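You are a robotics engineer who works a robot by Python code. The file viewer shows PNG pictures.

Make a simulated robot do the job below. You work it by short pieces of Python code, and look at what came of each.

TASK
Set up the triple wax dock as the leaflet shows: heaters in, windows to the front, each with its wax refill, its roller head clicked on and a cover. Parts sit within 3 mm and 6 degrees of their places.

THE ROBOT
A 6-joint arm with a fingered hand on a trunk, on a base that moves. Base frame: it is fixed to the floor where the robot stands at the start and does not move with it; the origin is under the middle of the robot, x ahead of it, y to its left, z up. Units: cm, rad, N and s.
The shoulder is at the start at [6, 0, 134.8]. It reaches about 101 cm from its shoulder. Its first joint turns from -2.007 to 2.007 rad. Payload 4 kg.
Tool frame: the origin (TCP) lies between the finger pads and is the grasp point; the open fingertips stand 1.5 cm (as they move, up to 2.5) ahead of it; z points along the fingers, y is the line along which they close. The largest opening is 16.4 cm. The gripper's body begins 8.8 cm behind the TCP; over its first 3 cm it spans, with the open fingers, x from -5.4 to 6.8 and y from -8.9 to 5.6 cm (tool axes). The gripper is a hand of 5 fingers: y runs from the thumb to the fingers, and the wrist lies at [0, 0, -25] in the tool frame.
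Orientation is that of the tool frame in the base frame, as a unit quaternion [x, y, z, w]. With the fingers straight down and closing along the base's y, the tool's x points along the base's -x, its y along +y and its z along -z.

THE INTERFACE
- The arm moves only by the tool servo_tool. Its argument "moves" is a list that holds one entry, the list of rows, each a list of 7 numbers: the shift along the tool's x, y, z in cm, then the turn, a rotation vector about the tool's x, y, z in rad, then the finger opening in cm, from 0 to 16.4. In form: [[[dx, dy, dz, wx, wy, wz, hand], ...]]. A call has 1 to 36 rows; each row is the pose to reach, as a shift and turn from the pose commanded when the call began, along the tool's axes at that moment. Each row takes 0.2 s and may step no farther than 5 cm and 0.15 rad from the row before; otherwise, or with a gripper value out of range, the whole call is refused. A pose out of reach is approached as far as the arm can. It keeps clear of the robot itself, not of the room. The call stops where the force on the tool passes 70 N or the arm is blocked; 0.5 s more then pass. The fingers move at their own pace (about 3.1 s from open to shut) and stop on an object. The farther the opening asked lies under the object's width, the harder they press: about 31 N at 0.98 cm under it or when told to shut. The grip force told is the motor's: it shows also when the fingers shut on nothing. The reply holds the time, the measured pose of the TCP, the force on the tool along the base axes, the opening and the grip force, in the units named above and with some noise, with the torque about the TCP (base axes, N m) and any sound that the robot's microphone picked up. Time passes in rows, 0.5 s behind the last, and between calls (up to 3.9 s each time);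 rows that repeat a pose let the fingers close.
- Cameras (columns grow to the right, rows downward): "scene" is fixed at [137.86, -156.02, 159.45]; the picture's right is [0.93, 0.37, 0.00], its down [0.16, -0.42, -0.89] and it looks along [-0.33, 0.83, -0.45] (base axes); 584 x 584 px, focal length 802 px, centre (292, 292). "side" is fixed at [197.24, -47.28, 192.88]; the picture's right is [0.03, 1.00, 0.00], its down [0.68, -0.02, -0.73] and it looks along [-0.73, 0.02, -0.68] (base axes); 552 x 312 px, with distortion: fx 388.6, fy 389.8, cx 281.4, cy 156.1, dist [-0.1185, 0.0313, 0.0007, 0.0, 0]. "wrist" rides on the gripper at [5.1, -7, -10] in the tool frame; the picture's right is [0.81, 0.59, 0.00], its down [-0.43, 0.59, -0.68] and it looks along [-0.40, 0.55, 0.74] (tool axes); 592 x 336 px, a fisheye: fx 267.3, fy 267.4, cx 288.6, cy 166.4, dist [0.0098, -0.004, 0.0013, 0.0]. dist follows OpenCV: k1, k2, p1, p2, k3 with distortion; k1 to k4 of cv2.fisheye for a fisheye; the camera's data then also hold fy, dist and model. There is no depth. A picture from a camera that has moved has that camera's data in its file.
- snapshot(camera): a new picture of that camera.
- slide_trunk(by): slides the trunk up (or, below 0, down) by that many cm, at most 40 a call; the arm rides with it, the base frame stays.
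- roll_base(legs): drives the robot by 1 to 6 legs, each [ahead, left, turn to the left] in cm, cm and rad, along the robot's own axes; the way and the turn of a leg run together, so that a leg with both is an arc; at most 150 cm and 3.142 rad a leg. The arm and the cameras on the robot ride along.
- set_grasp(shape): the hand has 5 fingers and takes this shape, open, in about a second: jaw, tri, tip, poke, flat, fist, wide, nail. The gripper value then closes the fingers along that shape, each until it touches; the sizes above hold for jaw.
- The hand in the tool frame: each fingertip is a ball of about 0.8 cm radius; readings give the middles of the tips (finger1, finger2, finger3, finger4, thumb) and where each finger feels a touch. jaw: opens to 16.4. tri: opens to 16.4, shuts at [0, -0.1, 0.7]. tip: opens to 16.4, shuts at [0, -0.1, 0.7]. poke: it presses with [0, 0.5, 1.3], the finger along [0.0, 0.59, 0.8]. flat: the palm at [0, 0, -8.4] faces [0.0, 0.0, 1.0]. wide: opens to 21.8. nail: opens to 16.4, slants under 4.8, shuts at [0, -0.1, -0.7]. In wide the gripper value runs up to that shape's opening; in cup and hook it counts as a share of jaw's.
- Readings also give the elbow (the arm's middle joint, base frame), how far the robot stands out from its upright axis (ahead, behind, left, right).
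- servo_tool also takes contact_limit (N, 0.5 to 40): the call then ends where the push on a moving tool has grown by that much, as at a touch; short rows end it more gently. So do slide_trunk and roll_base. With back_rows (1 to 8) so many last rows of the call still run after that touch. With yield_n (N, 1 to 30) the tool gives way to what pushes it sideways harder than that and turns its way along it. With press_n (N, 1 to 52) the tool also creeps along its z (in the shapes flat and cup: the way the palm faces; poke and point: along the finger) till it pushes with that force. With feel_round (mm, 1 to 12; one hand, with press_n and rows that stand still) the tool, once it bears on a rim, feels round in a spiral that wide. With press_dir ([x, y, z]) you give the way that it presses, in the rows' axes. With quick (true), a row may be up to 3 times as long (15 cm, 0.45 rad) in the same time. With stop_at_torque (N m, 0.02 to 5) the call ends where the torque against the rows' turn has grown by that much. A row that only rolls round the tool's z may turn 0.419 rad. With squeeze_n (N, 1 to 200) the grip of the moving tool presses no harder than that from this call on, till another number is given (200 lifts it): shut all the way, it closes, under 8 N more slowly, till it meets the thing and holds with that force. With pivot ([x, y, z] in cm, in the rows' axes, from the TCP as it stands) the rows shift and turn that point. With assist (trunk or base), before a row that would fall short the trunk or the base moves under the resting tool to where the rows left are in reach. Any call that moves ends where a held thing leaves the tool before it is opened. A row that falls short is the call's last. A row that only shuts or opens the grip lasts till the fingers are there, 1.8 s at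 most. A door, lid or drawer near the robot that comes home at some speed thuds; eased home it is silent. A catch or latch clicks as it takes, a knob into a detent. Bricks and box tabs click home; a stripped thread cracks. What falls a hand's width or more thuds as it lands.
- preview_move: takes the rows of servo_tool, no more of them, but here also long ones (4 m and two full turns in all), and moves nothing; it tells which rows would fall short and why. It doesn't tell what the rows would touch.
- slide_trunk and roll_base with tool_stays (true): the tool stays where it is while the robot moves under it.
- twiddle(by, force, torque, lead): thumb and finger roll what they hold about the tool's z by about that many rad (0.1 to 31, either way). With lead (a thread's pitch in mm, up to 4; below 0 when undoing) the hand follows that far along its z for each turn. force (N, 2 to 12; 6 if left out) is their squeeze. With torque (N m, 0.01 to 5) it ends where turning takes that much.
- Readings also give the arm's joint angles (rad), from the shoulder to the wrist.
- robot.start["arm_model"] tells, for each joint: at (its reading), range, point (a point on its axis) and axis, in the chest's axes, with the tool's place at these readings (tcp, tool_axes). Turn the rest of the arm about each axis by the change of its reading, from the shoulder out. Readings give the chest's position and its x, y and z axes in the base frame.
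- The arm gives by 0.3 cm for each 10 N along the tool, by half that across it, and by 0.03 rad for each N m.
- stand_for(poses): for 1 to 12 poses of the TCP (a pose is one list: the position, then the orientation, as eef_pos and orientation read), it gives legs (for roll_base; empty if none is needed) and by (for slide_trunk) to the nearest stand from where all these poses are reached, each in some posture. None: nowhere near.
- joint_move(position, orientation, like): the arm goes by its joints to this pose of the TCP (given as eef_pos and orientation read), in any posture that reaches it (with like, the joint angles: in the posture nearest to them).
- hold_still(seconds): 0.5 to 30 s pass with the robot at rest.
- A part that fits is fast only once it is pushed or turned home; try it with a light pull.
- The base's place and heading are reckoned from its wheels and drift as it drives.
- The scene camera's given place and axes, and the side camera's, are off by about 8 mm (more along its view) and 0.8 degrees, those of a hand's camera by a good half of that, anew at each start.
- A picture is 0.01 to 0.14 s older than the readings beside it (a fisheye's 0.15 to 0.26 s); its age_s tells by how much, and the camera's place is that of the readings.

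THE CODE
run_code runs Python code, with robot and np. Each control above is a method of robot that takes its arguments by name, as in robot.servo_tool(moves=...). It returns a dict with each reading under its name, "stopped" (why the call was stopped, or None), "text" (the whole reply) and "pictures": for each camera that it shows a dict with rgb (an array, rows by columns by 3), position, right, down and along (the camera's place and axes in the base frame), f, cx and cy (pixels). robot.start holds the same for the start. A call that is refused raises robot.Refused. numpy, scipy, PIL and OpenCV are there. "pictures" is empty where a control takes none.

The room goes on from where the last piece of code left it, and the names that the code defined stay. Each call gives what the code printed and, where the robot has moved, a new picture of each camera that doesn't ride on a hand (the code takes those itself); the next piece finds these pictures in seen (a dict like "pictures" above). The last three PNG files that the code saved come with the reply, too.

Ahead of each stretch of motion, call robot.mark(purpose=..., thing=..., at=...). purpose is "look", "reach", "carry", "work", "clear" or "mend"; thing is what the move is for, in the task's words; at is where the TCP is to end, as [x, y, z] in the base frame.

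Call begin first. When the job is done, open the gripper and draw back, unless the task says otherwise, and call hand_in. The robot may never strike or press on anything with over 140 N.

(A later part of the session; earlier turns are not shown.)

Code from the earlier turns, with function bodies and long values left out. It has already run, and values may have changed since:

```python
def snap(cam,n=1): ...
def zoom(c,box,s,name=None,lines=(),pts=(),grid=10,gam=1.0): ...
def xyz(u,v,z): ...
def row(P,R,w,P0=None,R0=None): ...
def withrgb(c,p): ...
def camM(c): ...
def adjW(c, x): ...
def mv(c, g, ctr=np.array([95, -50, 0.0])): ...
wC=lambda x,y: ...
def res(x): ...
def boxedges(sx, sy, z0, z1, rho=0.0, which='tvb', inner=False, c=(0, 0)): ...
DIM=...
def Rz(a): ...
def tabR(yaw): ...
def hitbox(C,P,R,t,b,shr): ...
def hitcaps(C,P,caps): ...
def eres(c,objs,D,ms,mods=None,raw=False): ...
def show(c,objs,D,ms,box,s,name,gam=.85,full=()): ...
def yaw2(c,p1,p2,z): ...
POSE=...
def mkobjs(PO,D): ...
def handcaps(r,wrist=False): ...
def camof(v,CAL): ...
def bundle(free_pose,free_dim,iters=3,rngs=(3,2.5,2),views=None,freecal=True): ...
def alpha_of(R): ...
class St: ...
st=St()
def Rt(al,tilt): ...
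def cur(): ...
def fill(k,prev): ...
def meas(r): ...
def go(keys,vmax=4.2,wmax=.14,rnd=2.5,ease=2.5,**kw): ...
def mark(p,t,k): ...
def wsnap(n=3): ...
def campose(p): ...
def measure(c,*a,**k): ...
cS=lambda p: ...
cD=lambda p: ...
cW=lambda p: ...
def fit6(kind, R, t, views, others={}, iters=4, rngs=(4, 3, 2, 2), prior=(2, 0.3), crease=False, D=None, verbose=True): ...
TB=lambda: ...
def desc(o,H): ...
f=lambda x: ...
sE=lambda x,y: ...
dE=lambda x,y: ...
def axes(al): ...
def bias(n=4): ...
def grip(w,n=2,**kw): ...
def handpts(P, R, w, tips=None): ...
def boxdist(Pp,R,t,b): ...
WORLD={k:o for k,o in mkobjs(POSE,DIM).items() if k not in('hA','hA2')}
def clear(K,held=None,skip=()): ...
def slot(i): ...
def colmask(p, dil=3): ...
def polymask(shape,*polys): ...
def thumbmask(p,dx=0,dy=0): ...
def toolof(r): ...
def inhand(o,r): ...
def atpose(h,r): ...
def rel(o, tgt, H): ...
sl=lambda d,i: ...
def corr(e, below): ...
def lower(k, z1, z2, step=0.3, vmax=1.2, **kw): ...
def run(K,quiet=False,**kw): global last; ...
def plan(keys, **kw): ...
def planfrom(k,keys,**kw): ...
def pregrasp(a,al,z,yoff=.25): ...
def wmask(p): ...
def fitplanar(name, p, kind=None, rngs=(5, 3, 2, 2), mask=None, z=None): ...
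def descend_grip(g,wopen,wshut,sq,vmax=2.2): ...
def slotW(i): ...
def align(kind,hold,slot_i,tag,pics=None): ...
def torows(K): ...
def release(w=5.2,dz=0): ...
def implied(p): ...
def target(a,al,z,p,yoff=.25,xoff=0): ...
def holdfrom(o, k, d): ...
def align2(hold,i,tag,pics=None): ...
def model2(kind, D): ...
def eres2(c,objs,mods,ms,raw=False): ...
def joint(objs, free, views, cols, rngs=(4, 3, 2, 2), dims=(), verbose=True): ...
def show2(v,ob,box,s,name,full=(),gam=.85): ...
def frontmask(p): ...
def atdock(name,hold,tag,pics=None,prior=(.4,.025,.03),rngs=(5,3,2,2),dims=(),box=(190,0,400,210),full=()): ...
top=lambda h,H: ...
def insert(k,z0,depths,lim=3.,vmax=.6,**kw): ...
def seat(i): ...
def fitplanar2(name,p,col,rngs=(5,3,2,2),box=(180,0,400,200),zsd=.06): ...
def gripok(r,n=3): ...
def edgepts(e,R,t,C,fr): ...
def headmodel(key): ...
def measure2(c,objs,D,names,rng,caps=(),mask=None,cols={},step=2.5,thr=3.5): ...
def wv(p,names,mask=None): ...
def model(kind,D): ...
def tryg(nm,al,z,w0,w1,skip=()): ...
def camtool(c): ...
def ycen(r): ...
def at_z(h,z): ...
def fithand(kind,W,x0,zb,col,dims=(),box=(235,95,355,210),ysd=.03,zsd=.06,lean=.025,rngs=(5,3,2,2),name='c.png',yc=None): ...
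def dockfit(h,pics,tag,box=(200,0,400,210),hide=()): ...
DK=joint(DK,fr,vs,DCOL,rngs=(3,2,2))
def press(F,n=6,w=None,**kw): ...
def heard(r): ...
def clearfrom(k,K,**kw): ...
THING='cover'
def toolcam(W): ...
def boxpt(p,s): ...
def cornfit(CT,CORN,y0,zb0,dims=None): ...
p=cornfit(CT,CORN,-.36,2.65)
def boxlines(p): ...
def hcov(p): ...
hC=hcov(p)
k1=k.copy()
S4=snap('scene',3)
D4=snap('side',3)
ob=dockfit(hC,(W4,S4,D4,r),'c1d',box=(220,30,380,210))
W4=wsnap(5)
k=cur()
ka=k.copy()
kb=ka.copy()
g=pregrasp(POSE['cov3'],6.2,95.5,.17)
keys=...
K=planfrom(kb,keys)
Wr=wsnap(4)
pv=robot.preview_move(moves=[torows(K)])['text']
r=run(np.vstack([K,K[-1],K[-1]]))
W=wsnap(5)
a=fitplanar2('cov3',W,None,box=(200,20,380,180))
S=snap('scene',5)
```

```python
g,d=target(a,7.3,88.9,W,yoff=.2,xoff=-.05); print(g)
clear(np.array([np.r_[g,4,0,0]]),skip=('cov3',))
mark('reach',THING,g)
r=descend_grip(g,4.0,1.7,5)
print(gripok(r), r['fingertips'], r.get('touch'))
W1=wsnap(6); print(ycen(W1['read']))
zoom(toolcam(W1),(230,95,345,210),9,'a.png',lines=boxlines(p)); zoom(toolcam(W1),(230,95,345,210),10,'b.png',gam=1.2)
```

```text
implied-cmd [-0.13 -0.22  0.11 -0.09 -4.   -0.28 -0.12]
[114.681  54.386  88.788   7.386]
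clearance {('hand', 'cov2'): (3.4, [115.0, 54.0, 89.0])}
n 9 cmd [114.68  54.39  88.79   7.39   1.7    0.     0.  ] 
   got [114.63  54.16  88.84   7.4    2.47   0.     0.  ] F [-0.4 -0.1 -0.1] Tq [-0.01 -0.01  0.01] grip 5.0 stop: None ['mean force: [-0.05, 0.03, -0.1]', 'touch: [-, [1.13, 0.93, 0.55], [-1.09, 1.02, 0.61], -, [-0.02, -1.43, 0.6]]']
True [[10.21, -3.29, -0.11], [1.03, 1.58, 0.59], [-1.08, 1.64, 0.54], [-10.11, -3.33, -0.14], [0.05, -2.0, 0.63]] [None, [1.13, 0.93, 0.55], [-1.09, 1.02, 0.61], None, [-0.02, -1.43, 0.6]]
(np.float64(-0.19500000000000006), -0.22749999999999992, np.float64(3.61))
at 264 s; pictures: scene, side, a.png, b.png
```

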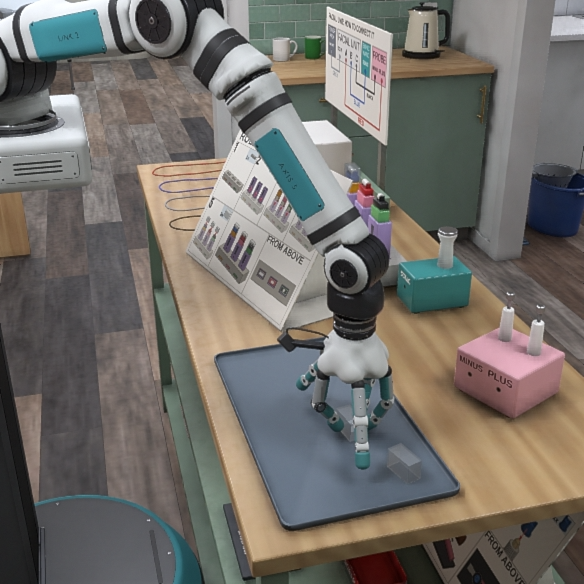

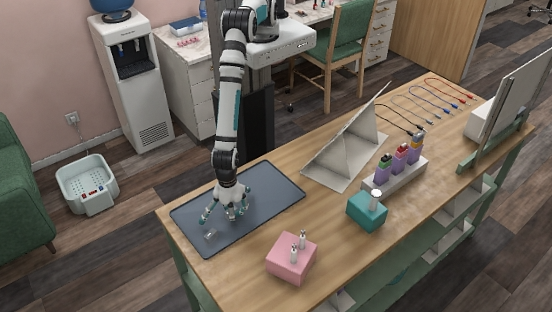

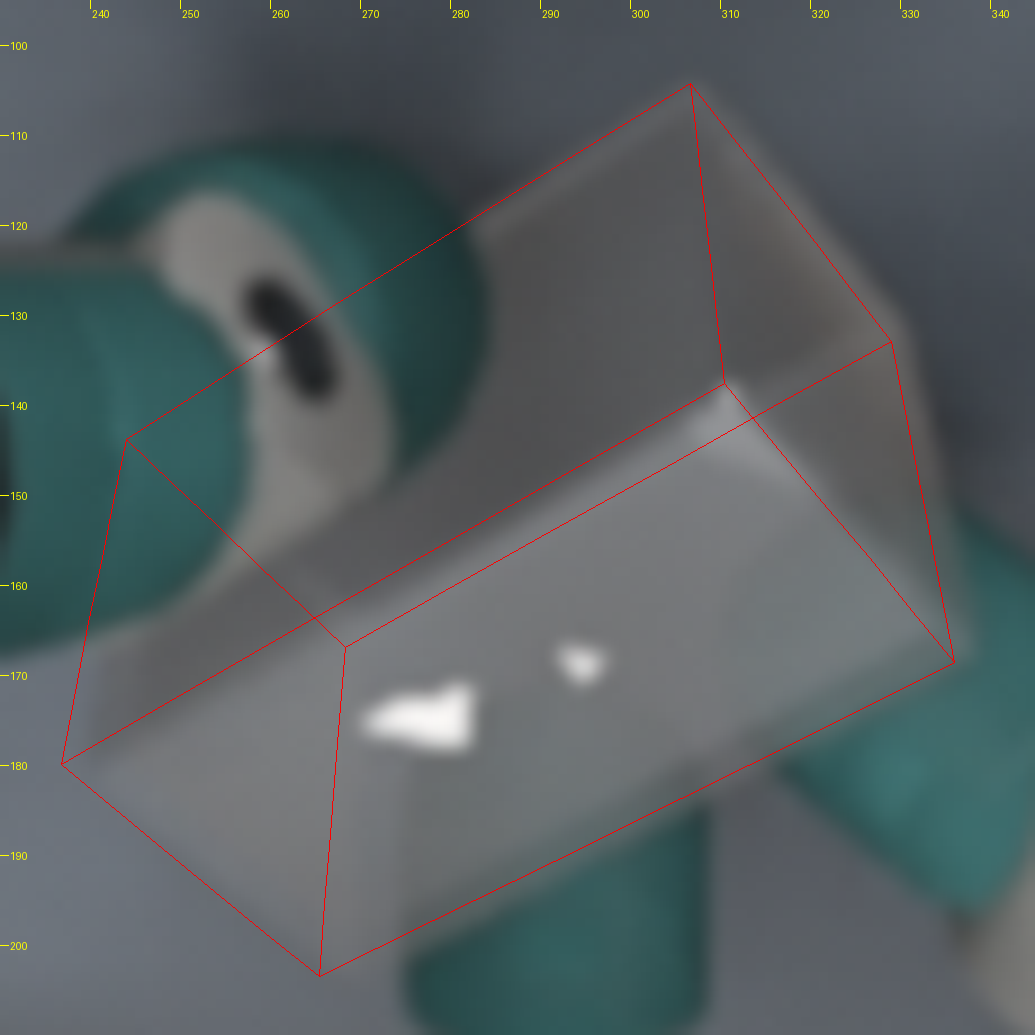

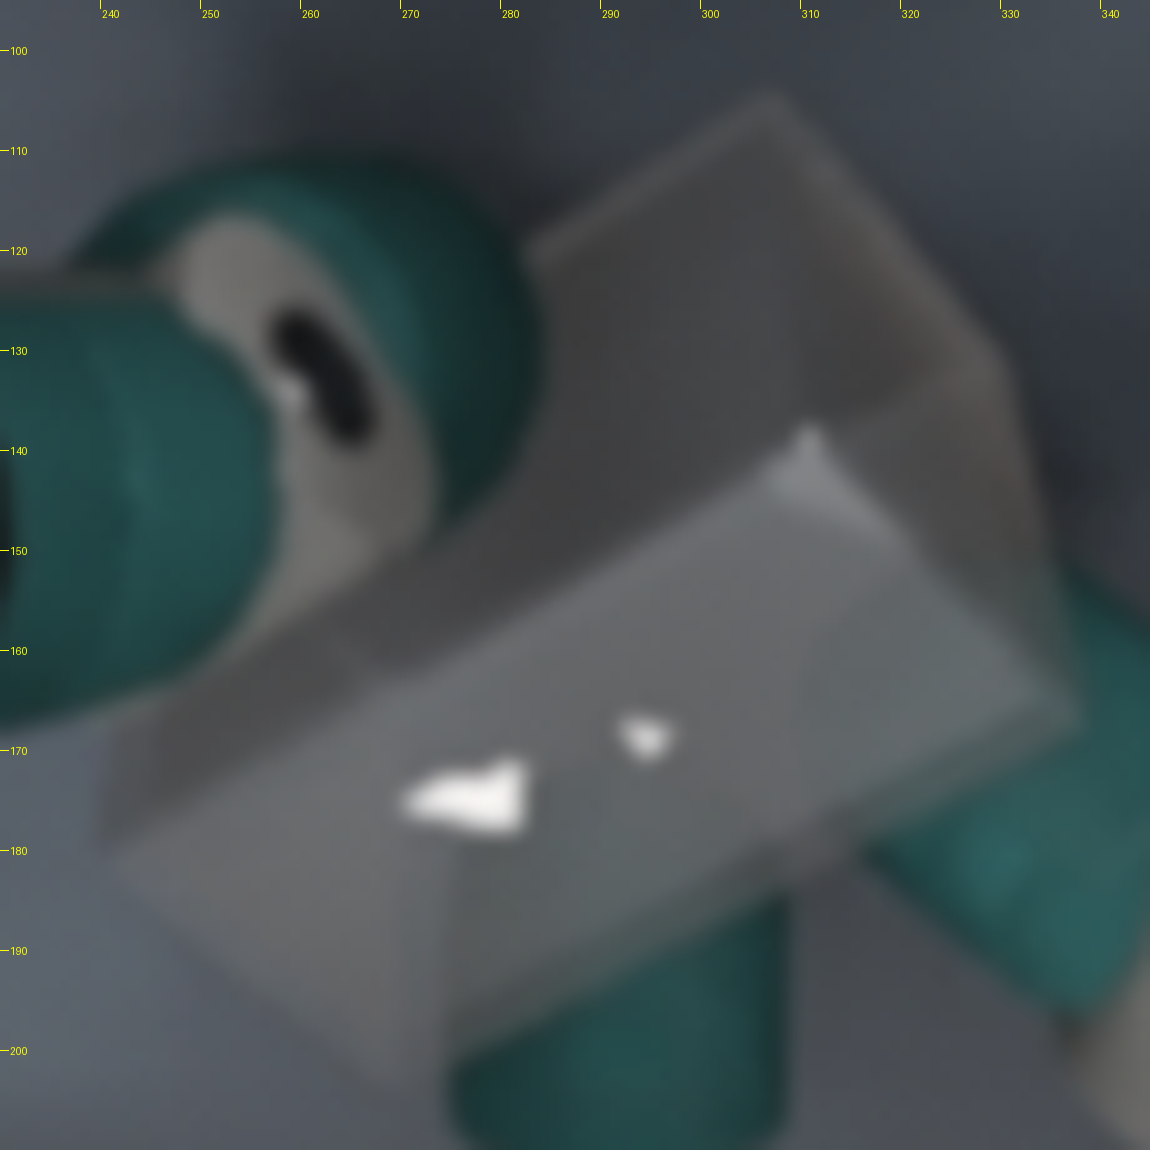

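```python
CORN2=[((1,-1,0),(307.3,103.6)),((1,1,0),(331.2,131.3)),((1,1,1),(338.6,167.7)),((-1,1,1),(269,204.6)),((-1,-1,1),(239,180.6)),((1,-1,1),(311.3,137.2))]
p2=cornfit(toolcam(W1),CORN2,-.37,2.65,dims=np.array([4.47,2.3,3.01])); hC2=hcov(p2)
k=cur(); w=k[4]
hov=np.array([55.48+p2[0]-.03,77.35,106.7,-0.5-np.degrees(-p2[8])*0,w,0,0]); print(hov)
keys=[[k[0],k[1],95,k[3],w,0,0],[106,59,108,6,w,0,0],[88,74,117,2,w,0,0],[76,77.3,117,0,w,0,0],[61,77.4,113.5,-.5,w,0,0],[hov[0],hov[1],110.5,-.5,w,0,0],hov]
K=plan(keys); print(len(K)); clear(K,held=(5,2.3,-.4,2.7),skip=('cov3',))
pv=robot.preview_move(moves=[torows(K[:36])])['text']; print(pv.split('\n')[0])
assert len(K)<=34 and pv.startswith('every')
mark('carry',THING,hov)
r=run(np.vstack([K,K[-1],K[-1]])); print(gripok(r)); WORLD.pop('cov3')
W2=wsnap(5); S2=snap('scene',3); D2=snap('side',3)
ob=dockfit(hC2,(W2,S2,D2,r),'c2',box=(220,30,380,210)); print(rel(ob['held'],top(ob['k2'],0),0).round(2), rel(ob['held'],top(ob['r2'],DIM['rH']),0).round(2))
```

```text
[-0.12 -0.35  2.6   4.47  2.3   3.01] [ 0.1  0.1 -2.1] res [ 0.3 -0.4 -0.1  0.3 -0.1 -0.2 -0.4 -0.5 -0.   0.8  0.1 -0.3  0.4 -0.5  0.1  0.2 -0.1  0.1  0. ]
[ 55.334  77.35  106.7    -0.5     1.7     0.      0.   ]
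23
clearance {('hand', 'cov2'): (2.7, [115.0, 54.0, 89.0]), ('part', 'k2+'): (0.7, [55.0, 77.0, 107.0]), ('hand', 'k2+'): (1.7, [55.0, 77.0, 107.0]), ('part', 'k2'): (1.9, [55.0, 77.0, 107.0]), ('hand', 'c1'): (1.9, [55.0, 77.0, 107.0]), ('part', 'r2+'): (2.5, [55.0, 77.0, 107.0]), ('hand', 'k1+'): (2.6, [55.0, 77.0, 107.0]), ('hand', 'k3+'): (2.7, [55.0, 77.0, 107.0]), ('hand', 'k2'): (2.8, [55.0, 77.0, 107.0]), ('part', 'r2'): (3.2, [55.0, 77.0, 107.0]), ('hand', 'r2+'): (3.5, [55.0, 77.0, 107.0])}
every row is in reach
n 25 cmd [ 55.33  77.35 106.7   -0.5    1.7    0.     0.  ] 
   got [ 55.02  77.15 106.74  -0.55   2.39  -0.36  -0.05] F [-0.4 -0.3 -0.3] Tq [0.04 0.02 0.01] grip 4.8 stop: None ['mean force: [0.11, 0.18, -0.1]', 'touch: [-, [1.14, 0.96, 0.78], [-1.15, 1.01, 0.79], -, [-0.02, -1.52, 0.56]]']
True
tool [ 55.04  76.99 106.66  -0.51] cmd [ 55.33  77.35 106.7   -0.5 ]
[-0.55  0.1   3.04  2.41 -0.07  0.26] [-0.56  0.07  3.03  2.31 -0.13  0.19]
at 270 s; pictures: scene, side, a.png, b.png
```

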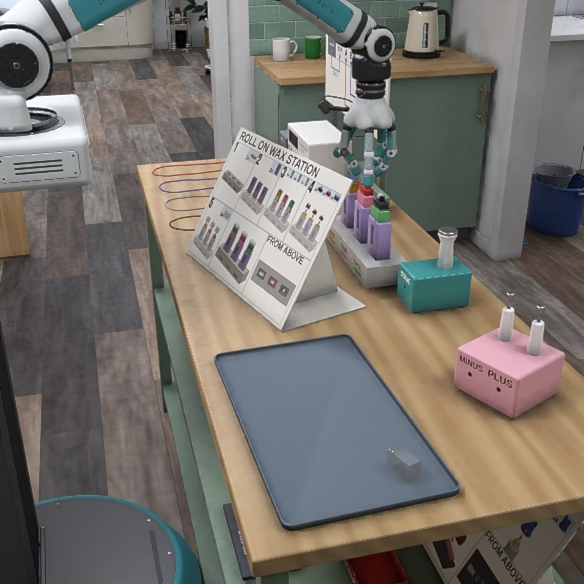

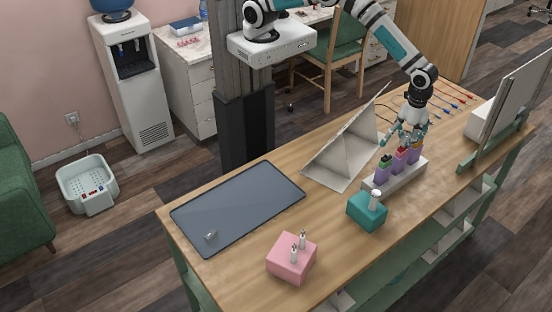

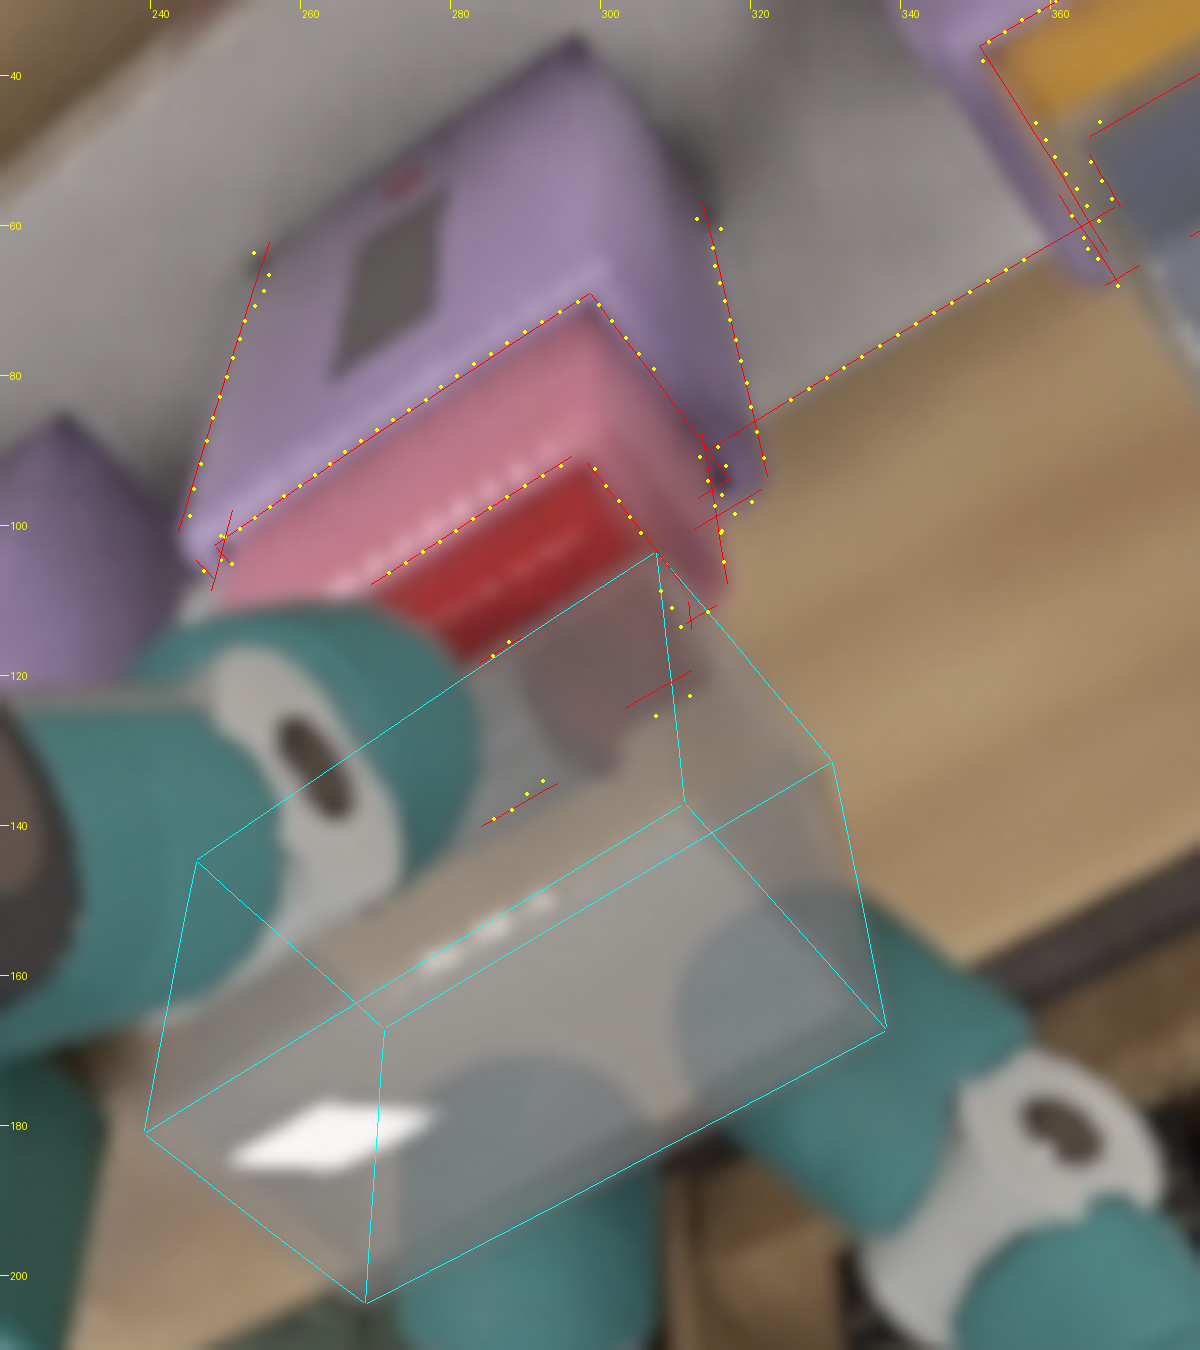

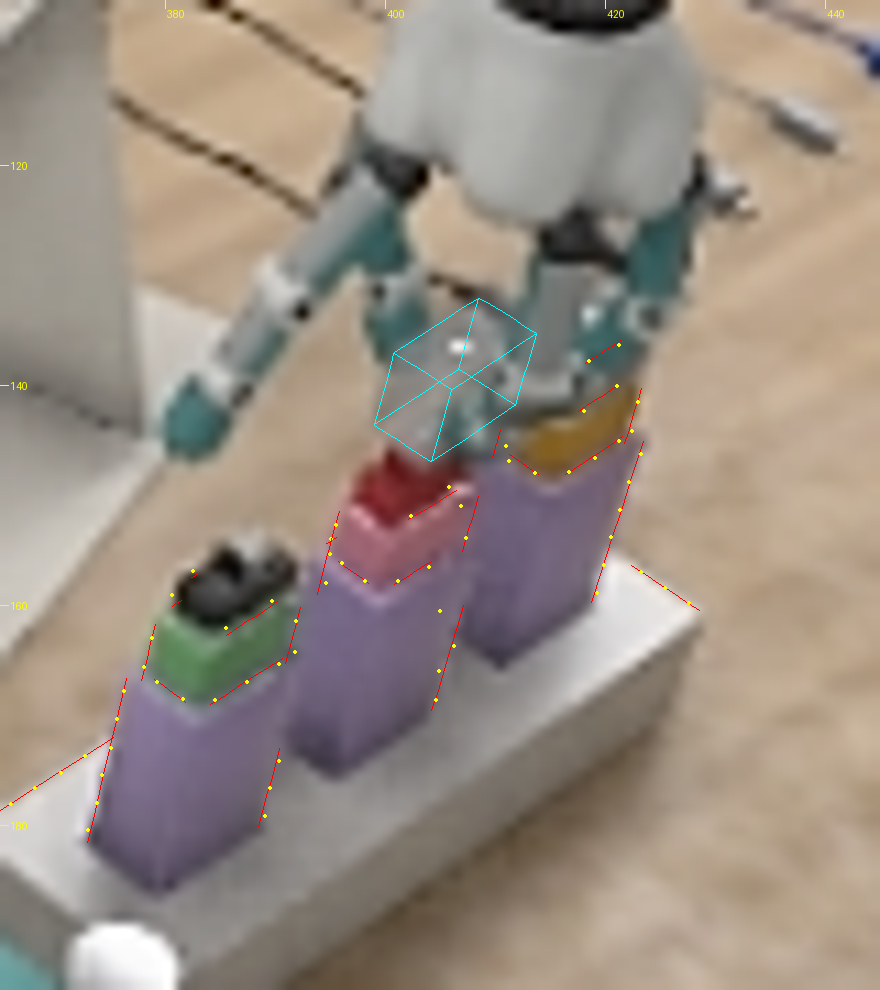

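```python
k=cur(); k[0]+=.43; k[1]-=.06; k[3]-=1.9
zs=[106.4,106.0,105.6,105.3,105.2,105.2]
K=np.tile(k,(len(zs),1)); K[:,2]=zs; K[0,[0,1,3]]=(cur()[[0,1,3]]+k[[0,1,3]])/2
r=run(K,contact_limit=3)
W3=wsnap(5); S3=snap('scene',3); D3=snap('side',3)
ob=dockfit(hC2,(W3,S3,D3,r),'c2b',box=(220,30,380,210)); print(rel(ob['held'],top(ob['k2'],0),0).round(2), rel(ob['held'],top(ob['r2'],DIM['rH']),0).round(2))
```

```text
n 6 cmd [ 55.76  77.29 105.2   -2.4    1.7    0.     0.  ] 
   got [ 55.82  77.07 105.24  -2.5    2.44   0.1   -0.21] F [ 0.3  0.2 -0.1] Tq [-0.01  0.01 -0.01] grip 5.5 stop: None ['touch: [-, [1.21, 0.92, 0.55], [-1.2, 0.95, 0.77], -, [0.02, -1.51, 0.61]]']
tool [ 55.92  77.03 105.25  -2.52] cmd [ 55.76  77.29 105.2   -2.4 ]
[ 0.37  0.15  1.6   0.13 -0.31 -0.23] [ 0.34  0.14  1.61  0.43 -0.37 -0.14]
at 271 s; pictures: scene, side, a.png, b.png
```

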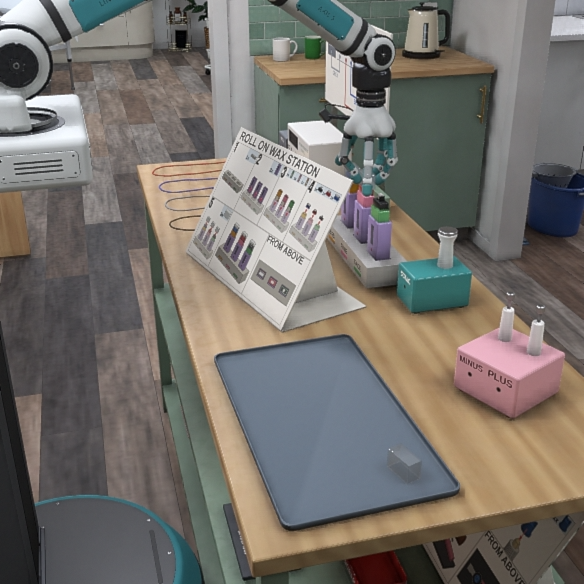

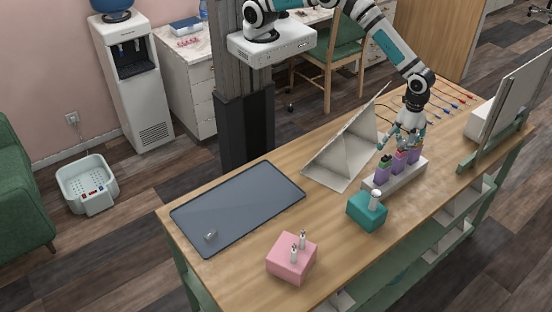

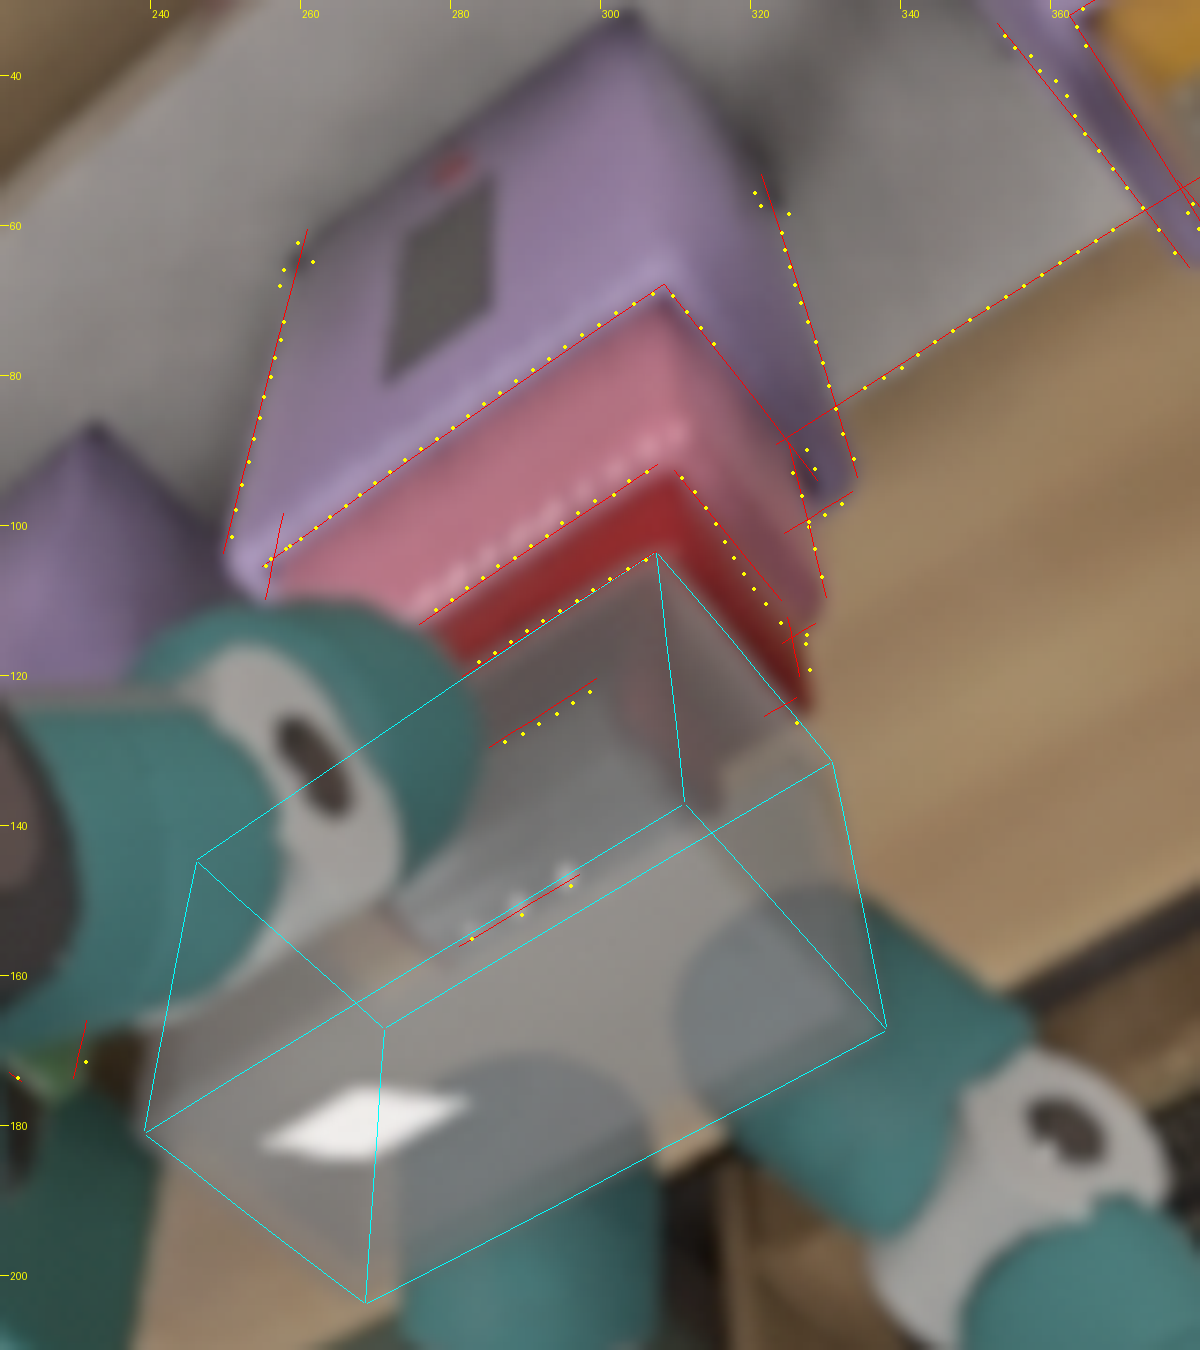

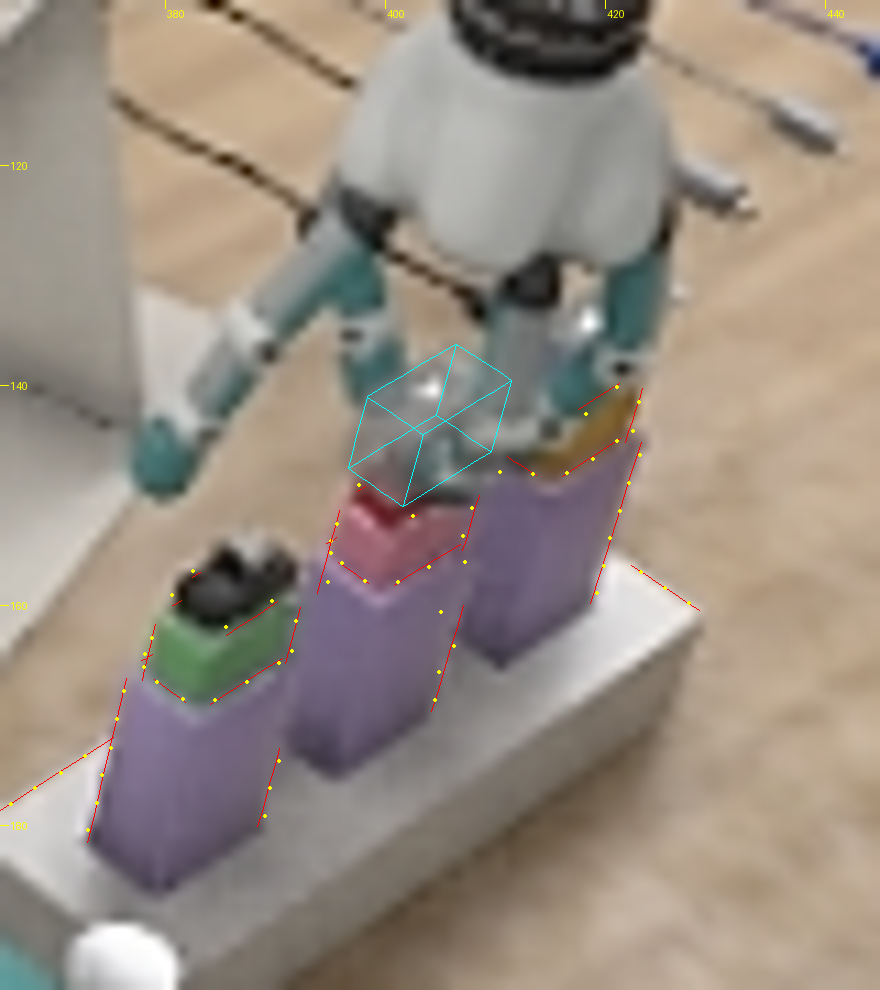

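```python
k=cur(); k[0]-=.36; k[1]-=.1
K=np.tile(k,(4,1)); K[:,2]=[105.2,105.15,105.08,105.08]; K[0,:2]=(cur()[:2]+k[:2])/2
r=run(K,contact_limit=3)
W3=wsnap(5); S3=snap('scene',3); D3=snap('side',3)
ob=dockfit(hC2,(W3,S3,D3,r),'c2c',box=(220,30,380,210)); print(rel(ob['held'],top(ob['k2'],0),0).round(2), rel(ob['held'],top(ob['r2'],DIM['rH']),0).round(2))
```

```text
n 4 cmd [ 55.4   77.19 105.08  -2.4    1.7    0.     0.  ] 
   got [ 55.36  77.02 105.11  -2.5    2.44   0.05  -0.36] F [ 0.9  0.1 -0.3] Tq [-0.02  0.   -0.02] grip 5.3 stop: None ['touch: [-, [1.24, 0.87, 0.57], [-1.16, 1.07, 0.61], -, [0.0, -1.49, 0.62]]']
tool [ 55.48  76.78 105.28  -2.37] cmd [ 55.4   77.19 105.08  -2.4 ]
[-0.11 -0.11  1.69  1.31 -0.25 -0.  ] [-0.1  -0.11  1.64  0.48 -0.22 -0.07]
at 272 s; pictures: scene, side, a.png, b.png
```

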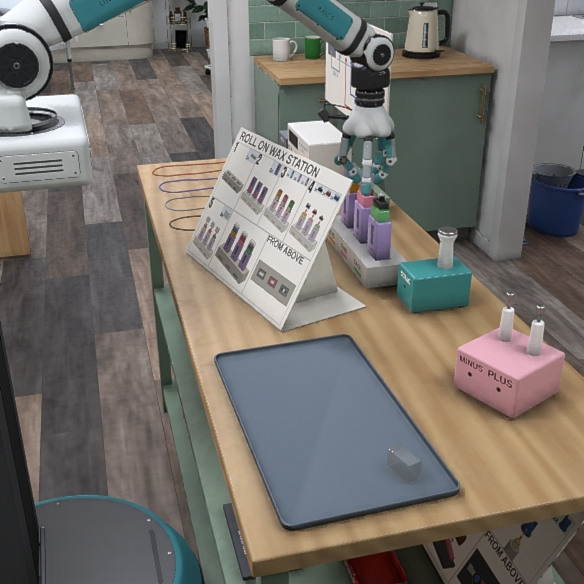

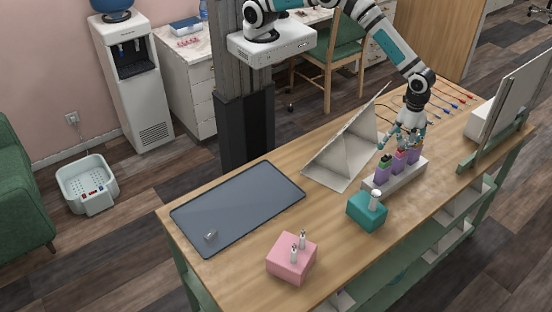

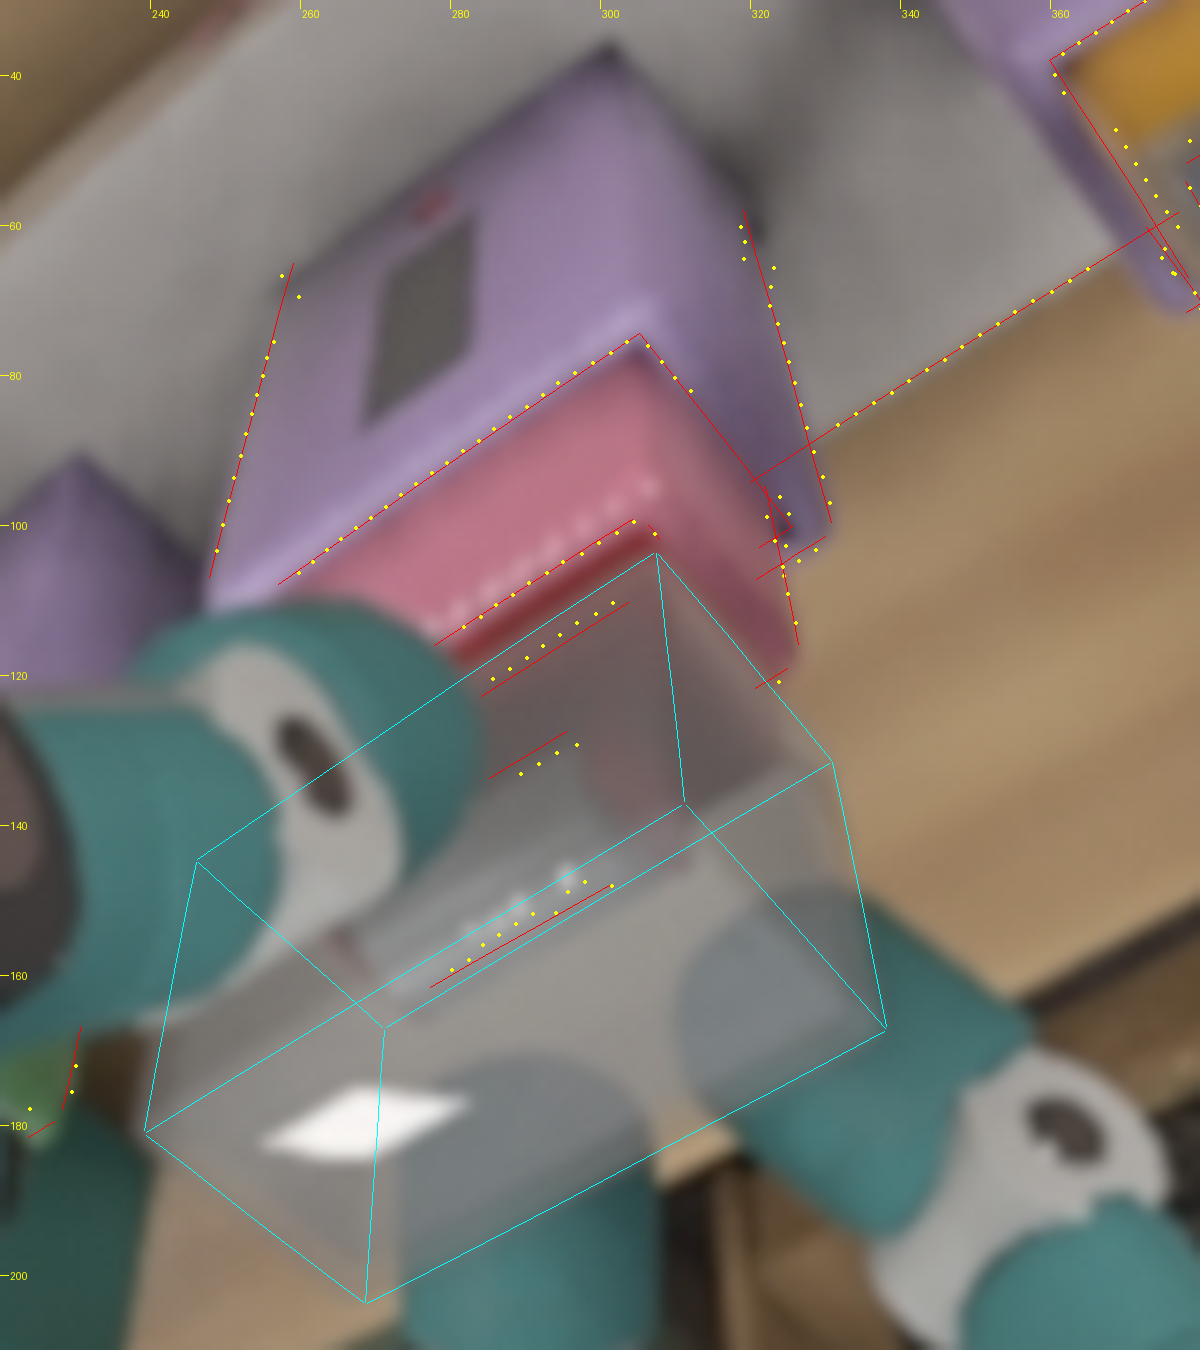

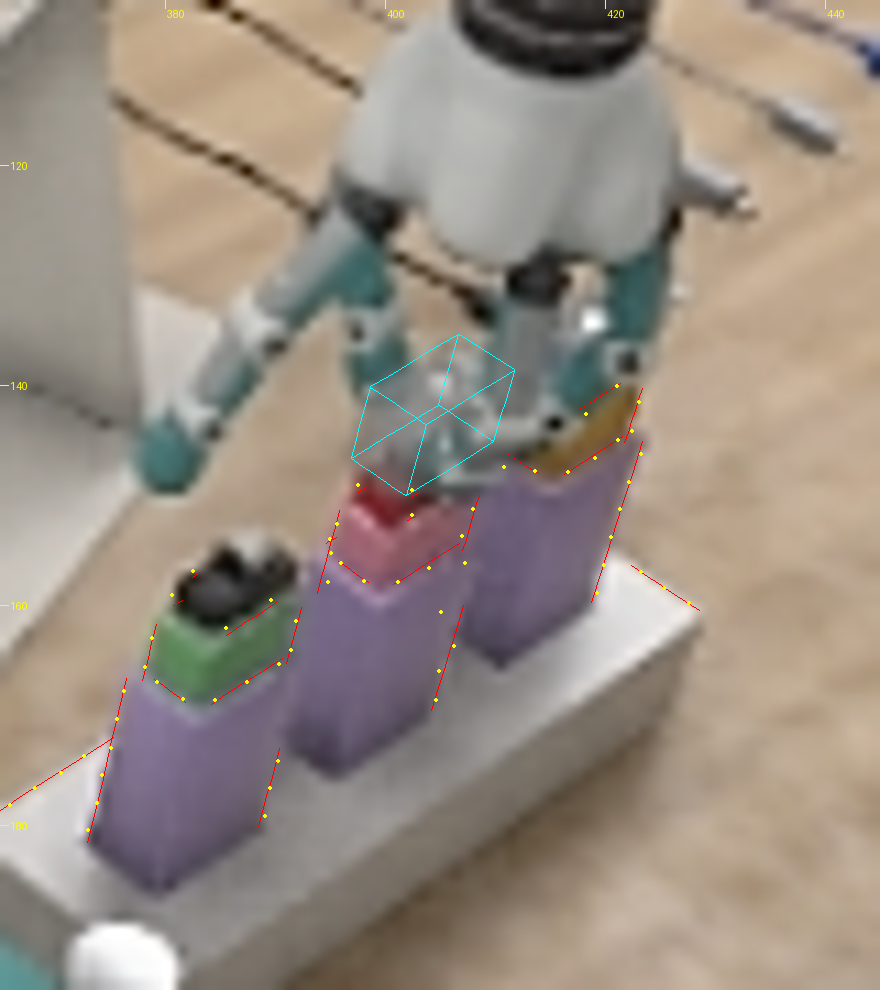

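```python
k=cur(); k[0]+=.02; k[1]+=.04; k[3]-=.3
zs=[104.9,104.75,104.6,104.45,104.25,104.05,103.85,103.7,103.55,103.4,103.25]
K=np.tile(k,(len(zs),1)); K[:,2]=zs
r=run(K,contact_limit=3.5)
W4=wsnap(5); S4=snap('scene',3); D4=snap('side',3)
ob=dockfit(hC2,(W4,S4,D4,r),'c2d',box=(220,30,380,210)); print(rel(ob['held'],top(ob['k2'],0),0).round(2), rel(ob['held'],top(ob['r2'],DIM['rH']),0).round(2))
zoom(toolcam(W4),(225,60,350,210),8,'c.png',lines=boxlines(p2)); zoom(toolcam(W4),(225,60,350,210),8,'a.png')
```

```text
n 11 cmd [ 55.42  77.23 104.84  -2.7    1.7    0.     0.  ] 
   got [ 55.32  77.13 104.94  -2.5    2.49   0.1   -0.21] F [ 0.5 -0.9 -0.1] Tq [-0.03 -0.    0.03] grip 5.0 stop: stopped in row 5: the force on the tool changed by as much as was asked; the commanded pose now lies on the row's line, as far along as the tool got ['touch: [-, [1.22, 0.87, 0.62], [-1.2, 0.95, 0.75], -, [0.01, -1.48, 0.52]]']
tool [ 55.51  76.83 104.97  -2.4 ] cmd [ 55.42  77.23 104.84  -2.7 ]
[-0.08 -0.02  1.41  0.77 -0.18 -0.  ] [-0.06 -0.03  1.35  0.38 -0.15 -0.01]
at 274 s; pictures: scene, side, b.png, c.png, a.png
```

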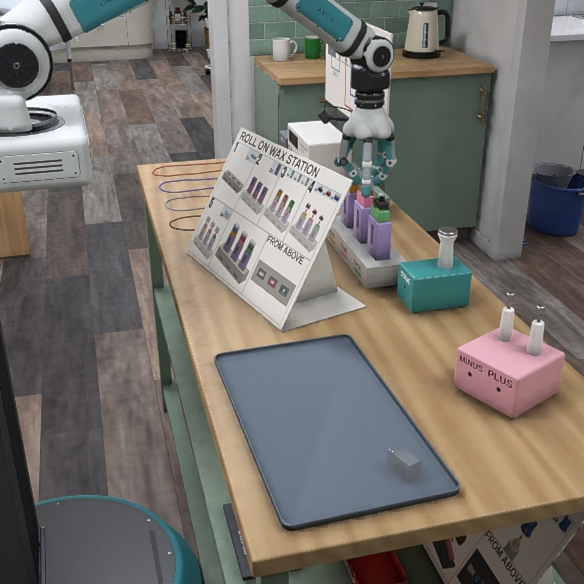

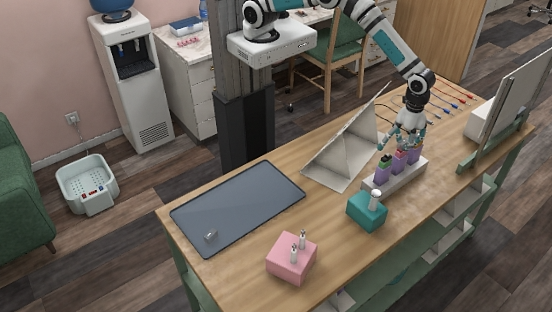

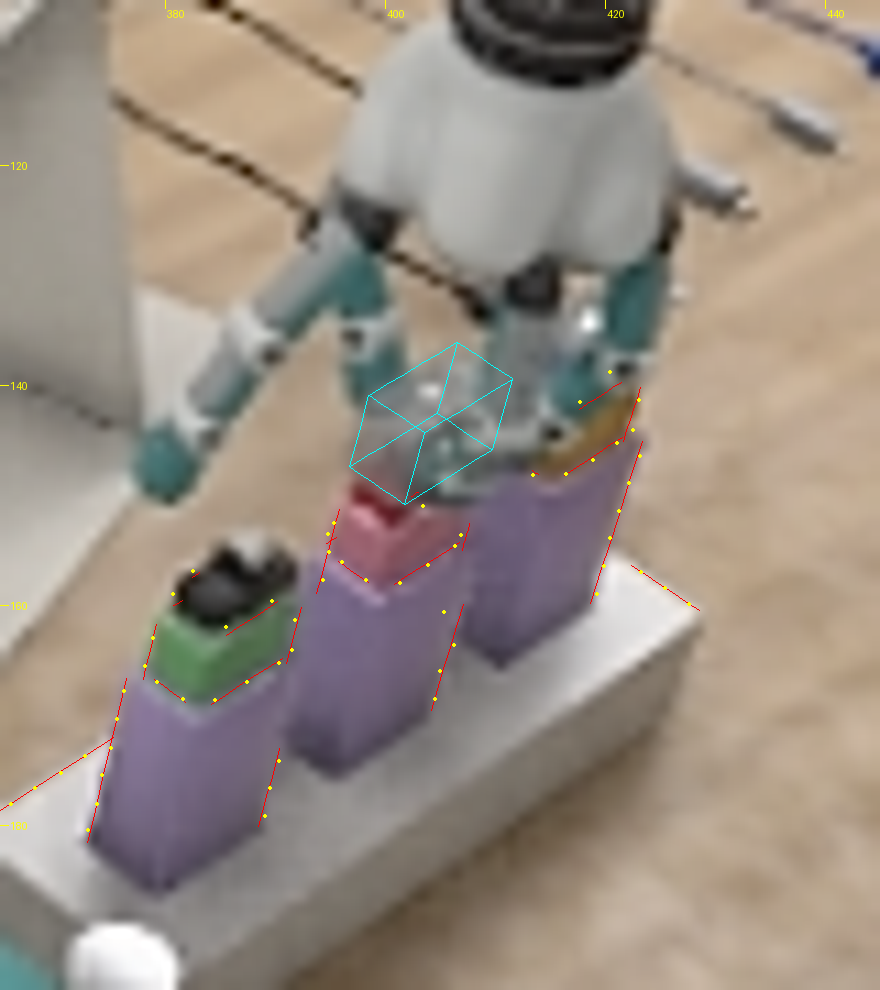

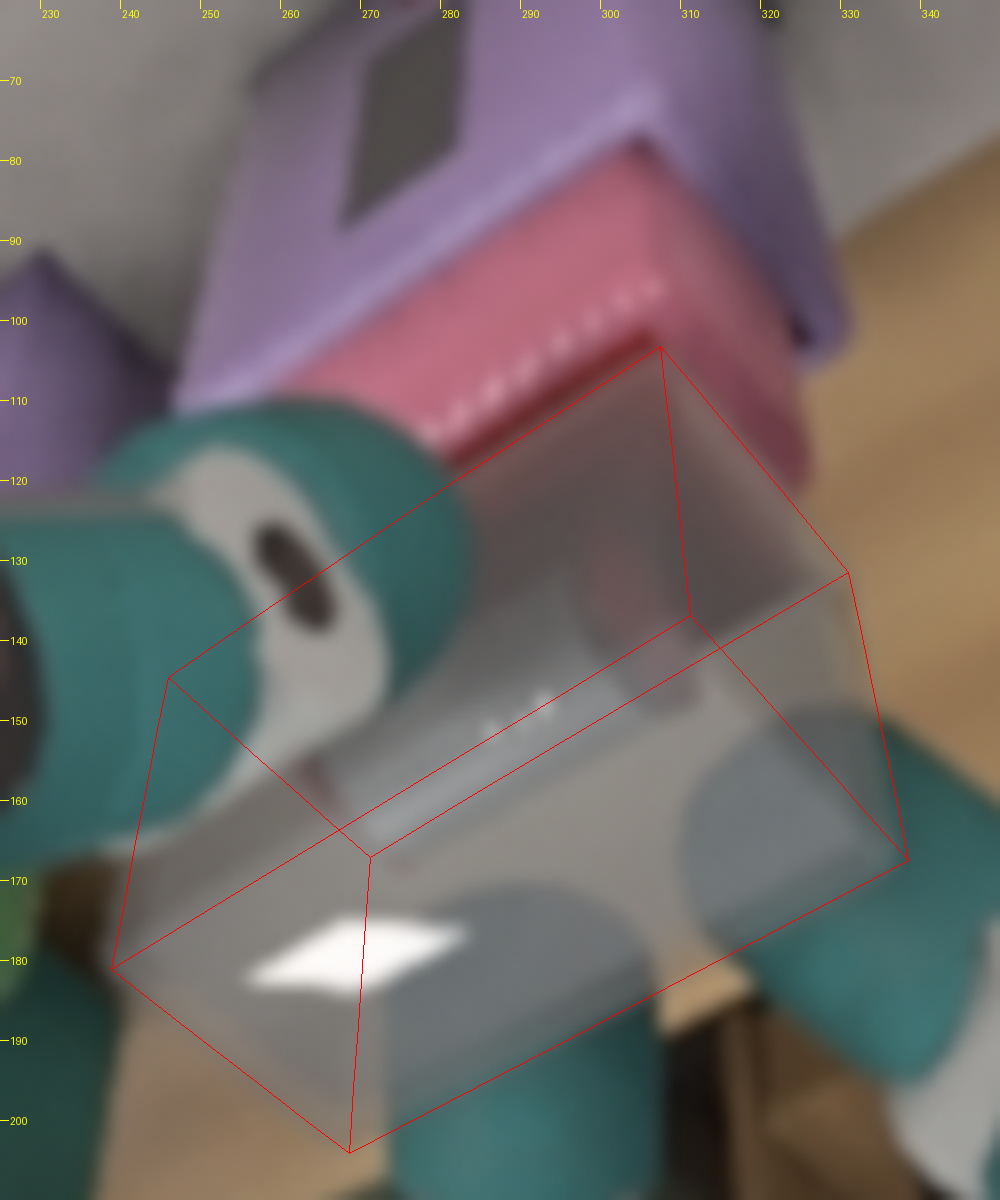

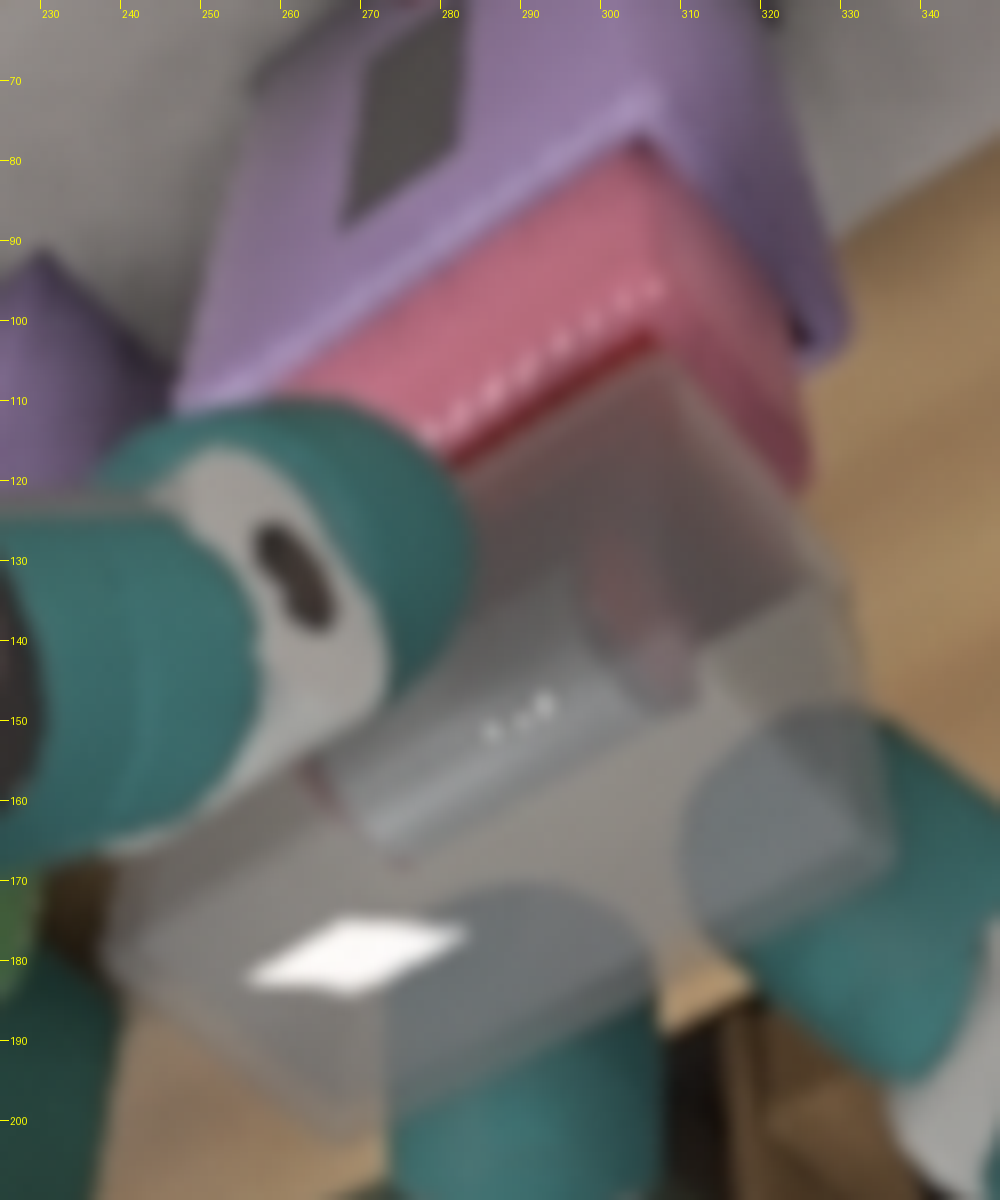

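```python
k=cur(); k[1]+=.15
zs=[104.92,104.88,104.75,104.6,104.45,104.25,104.05,103.85,103.7,103.55,103.4,103.25]
K=np.tile(k,(len(zs),1)); K[:,2]=zs
r=run(K,contact_limit=3.5)
W4=wsnap(5); S4=snap('scene',3); D4=snap('side',3)
ob=dockfit(hC2,(W4,S4,D4,r),'c2e',box=(220,30,380,210)); print(rel(ob['held'],top(ob['k2'],0),0).round(2), rel(ob['held'],top(ob['r2'],DIM['rH']),0).round(2))
zoom(toolcam(W4),(225,60,350,210),8,'c.png',lines=boxlines(p2)); zoom(toolcam(W4),(225,60,350,210),8,'a.png')
```

```text
n 12 cmd [ 55.42  77.38 103.69  -2.7    1.7    0.     0.  ] 
   got [ 55.4   77.31 103.79  -2.5    2.44   0.05  -0.36] F [ 0.3 -0.3  0.6] Tq [-0.01  0.04 -0.02] grip 5.0 stop: stopped in row 12: the force on the tool changed by as much as was asked; the commanded pose now lies on the row's line, as far along as the tool got ['touch: [-, [1.18, 0.95, 0.59], [-1.21, 0.95, 0.76], -, [0.04, -1.47, 0.53]]']
tool [ 55.46  76.95 103.84  -2.63] cmd [ 55.42  77.38 103.69  -2.7 ]
[-0.05 -0.18  0.15  0.52 -0.17 -0.34] [-0.06  0.04  0.23  0.24 -0.11 -0.27]
at 277 s; pictures: scene, side, b.png, c.png, a.png
```

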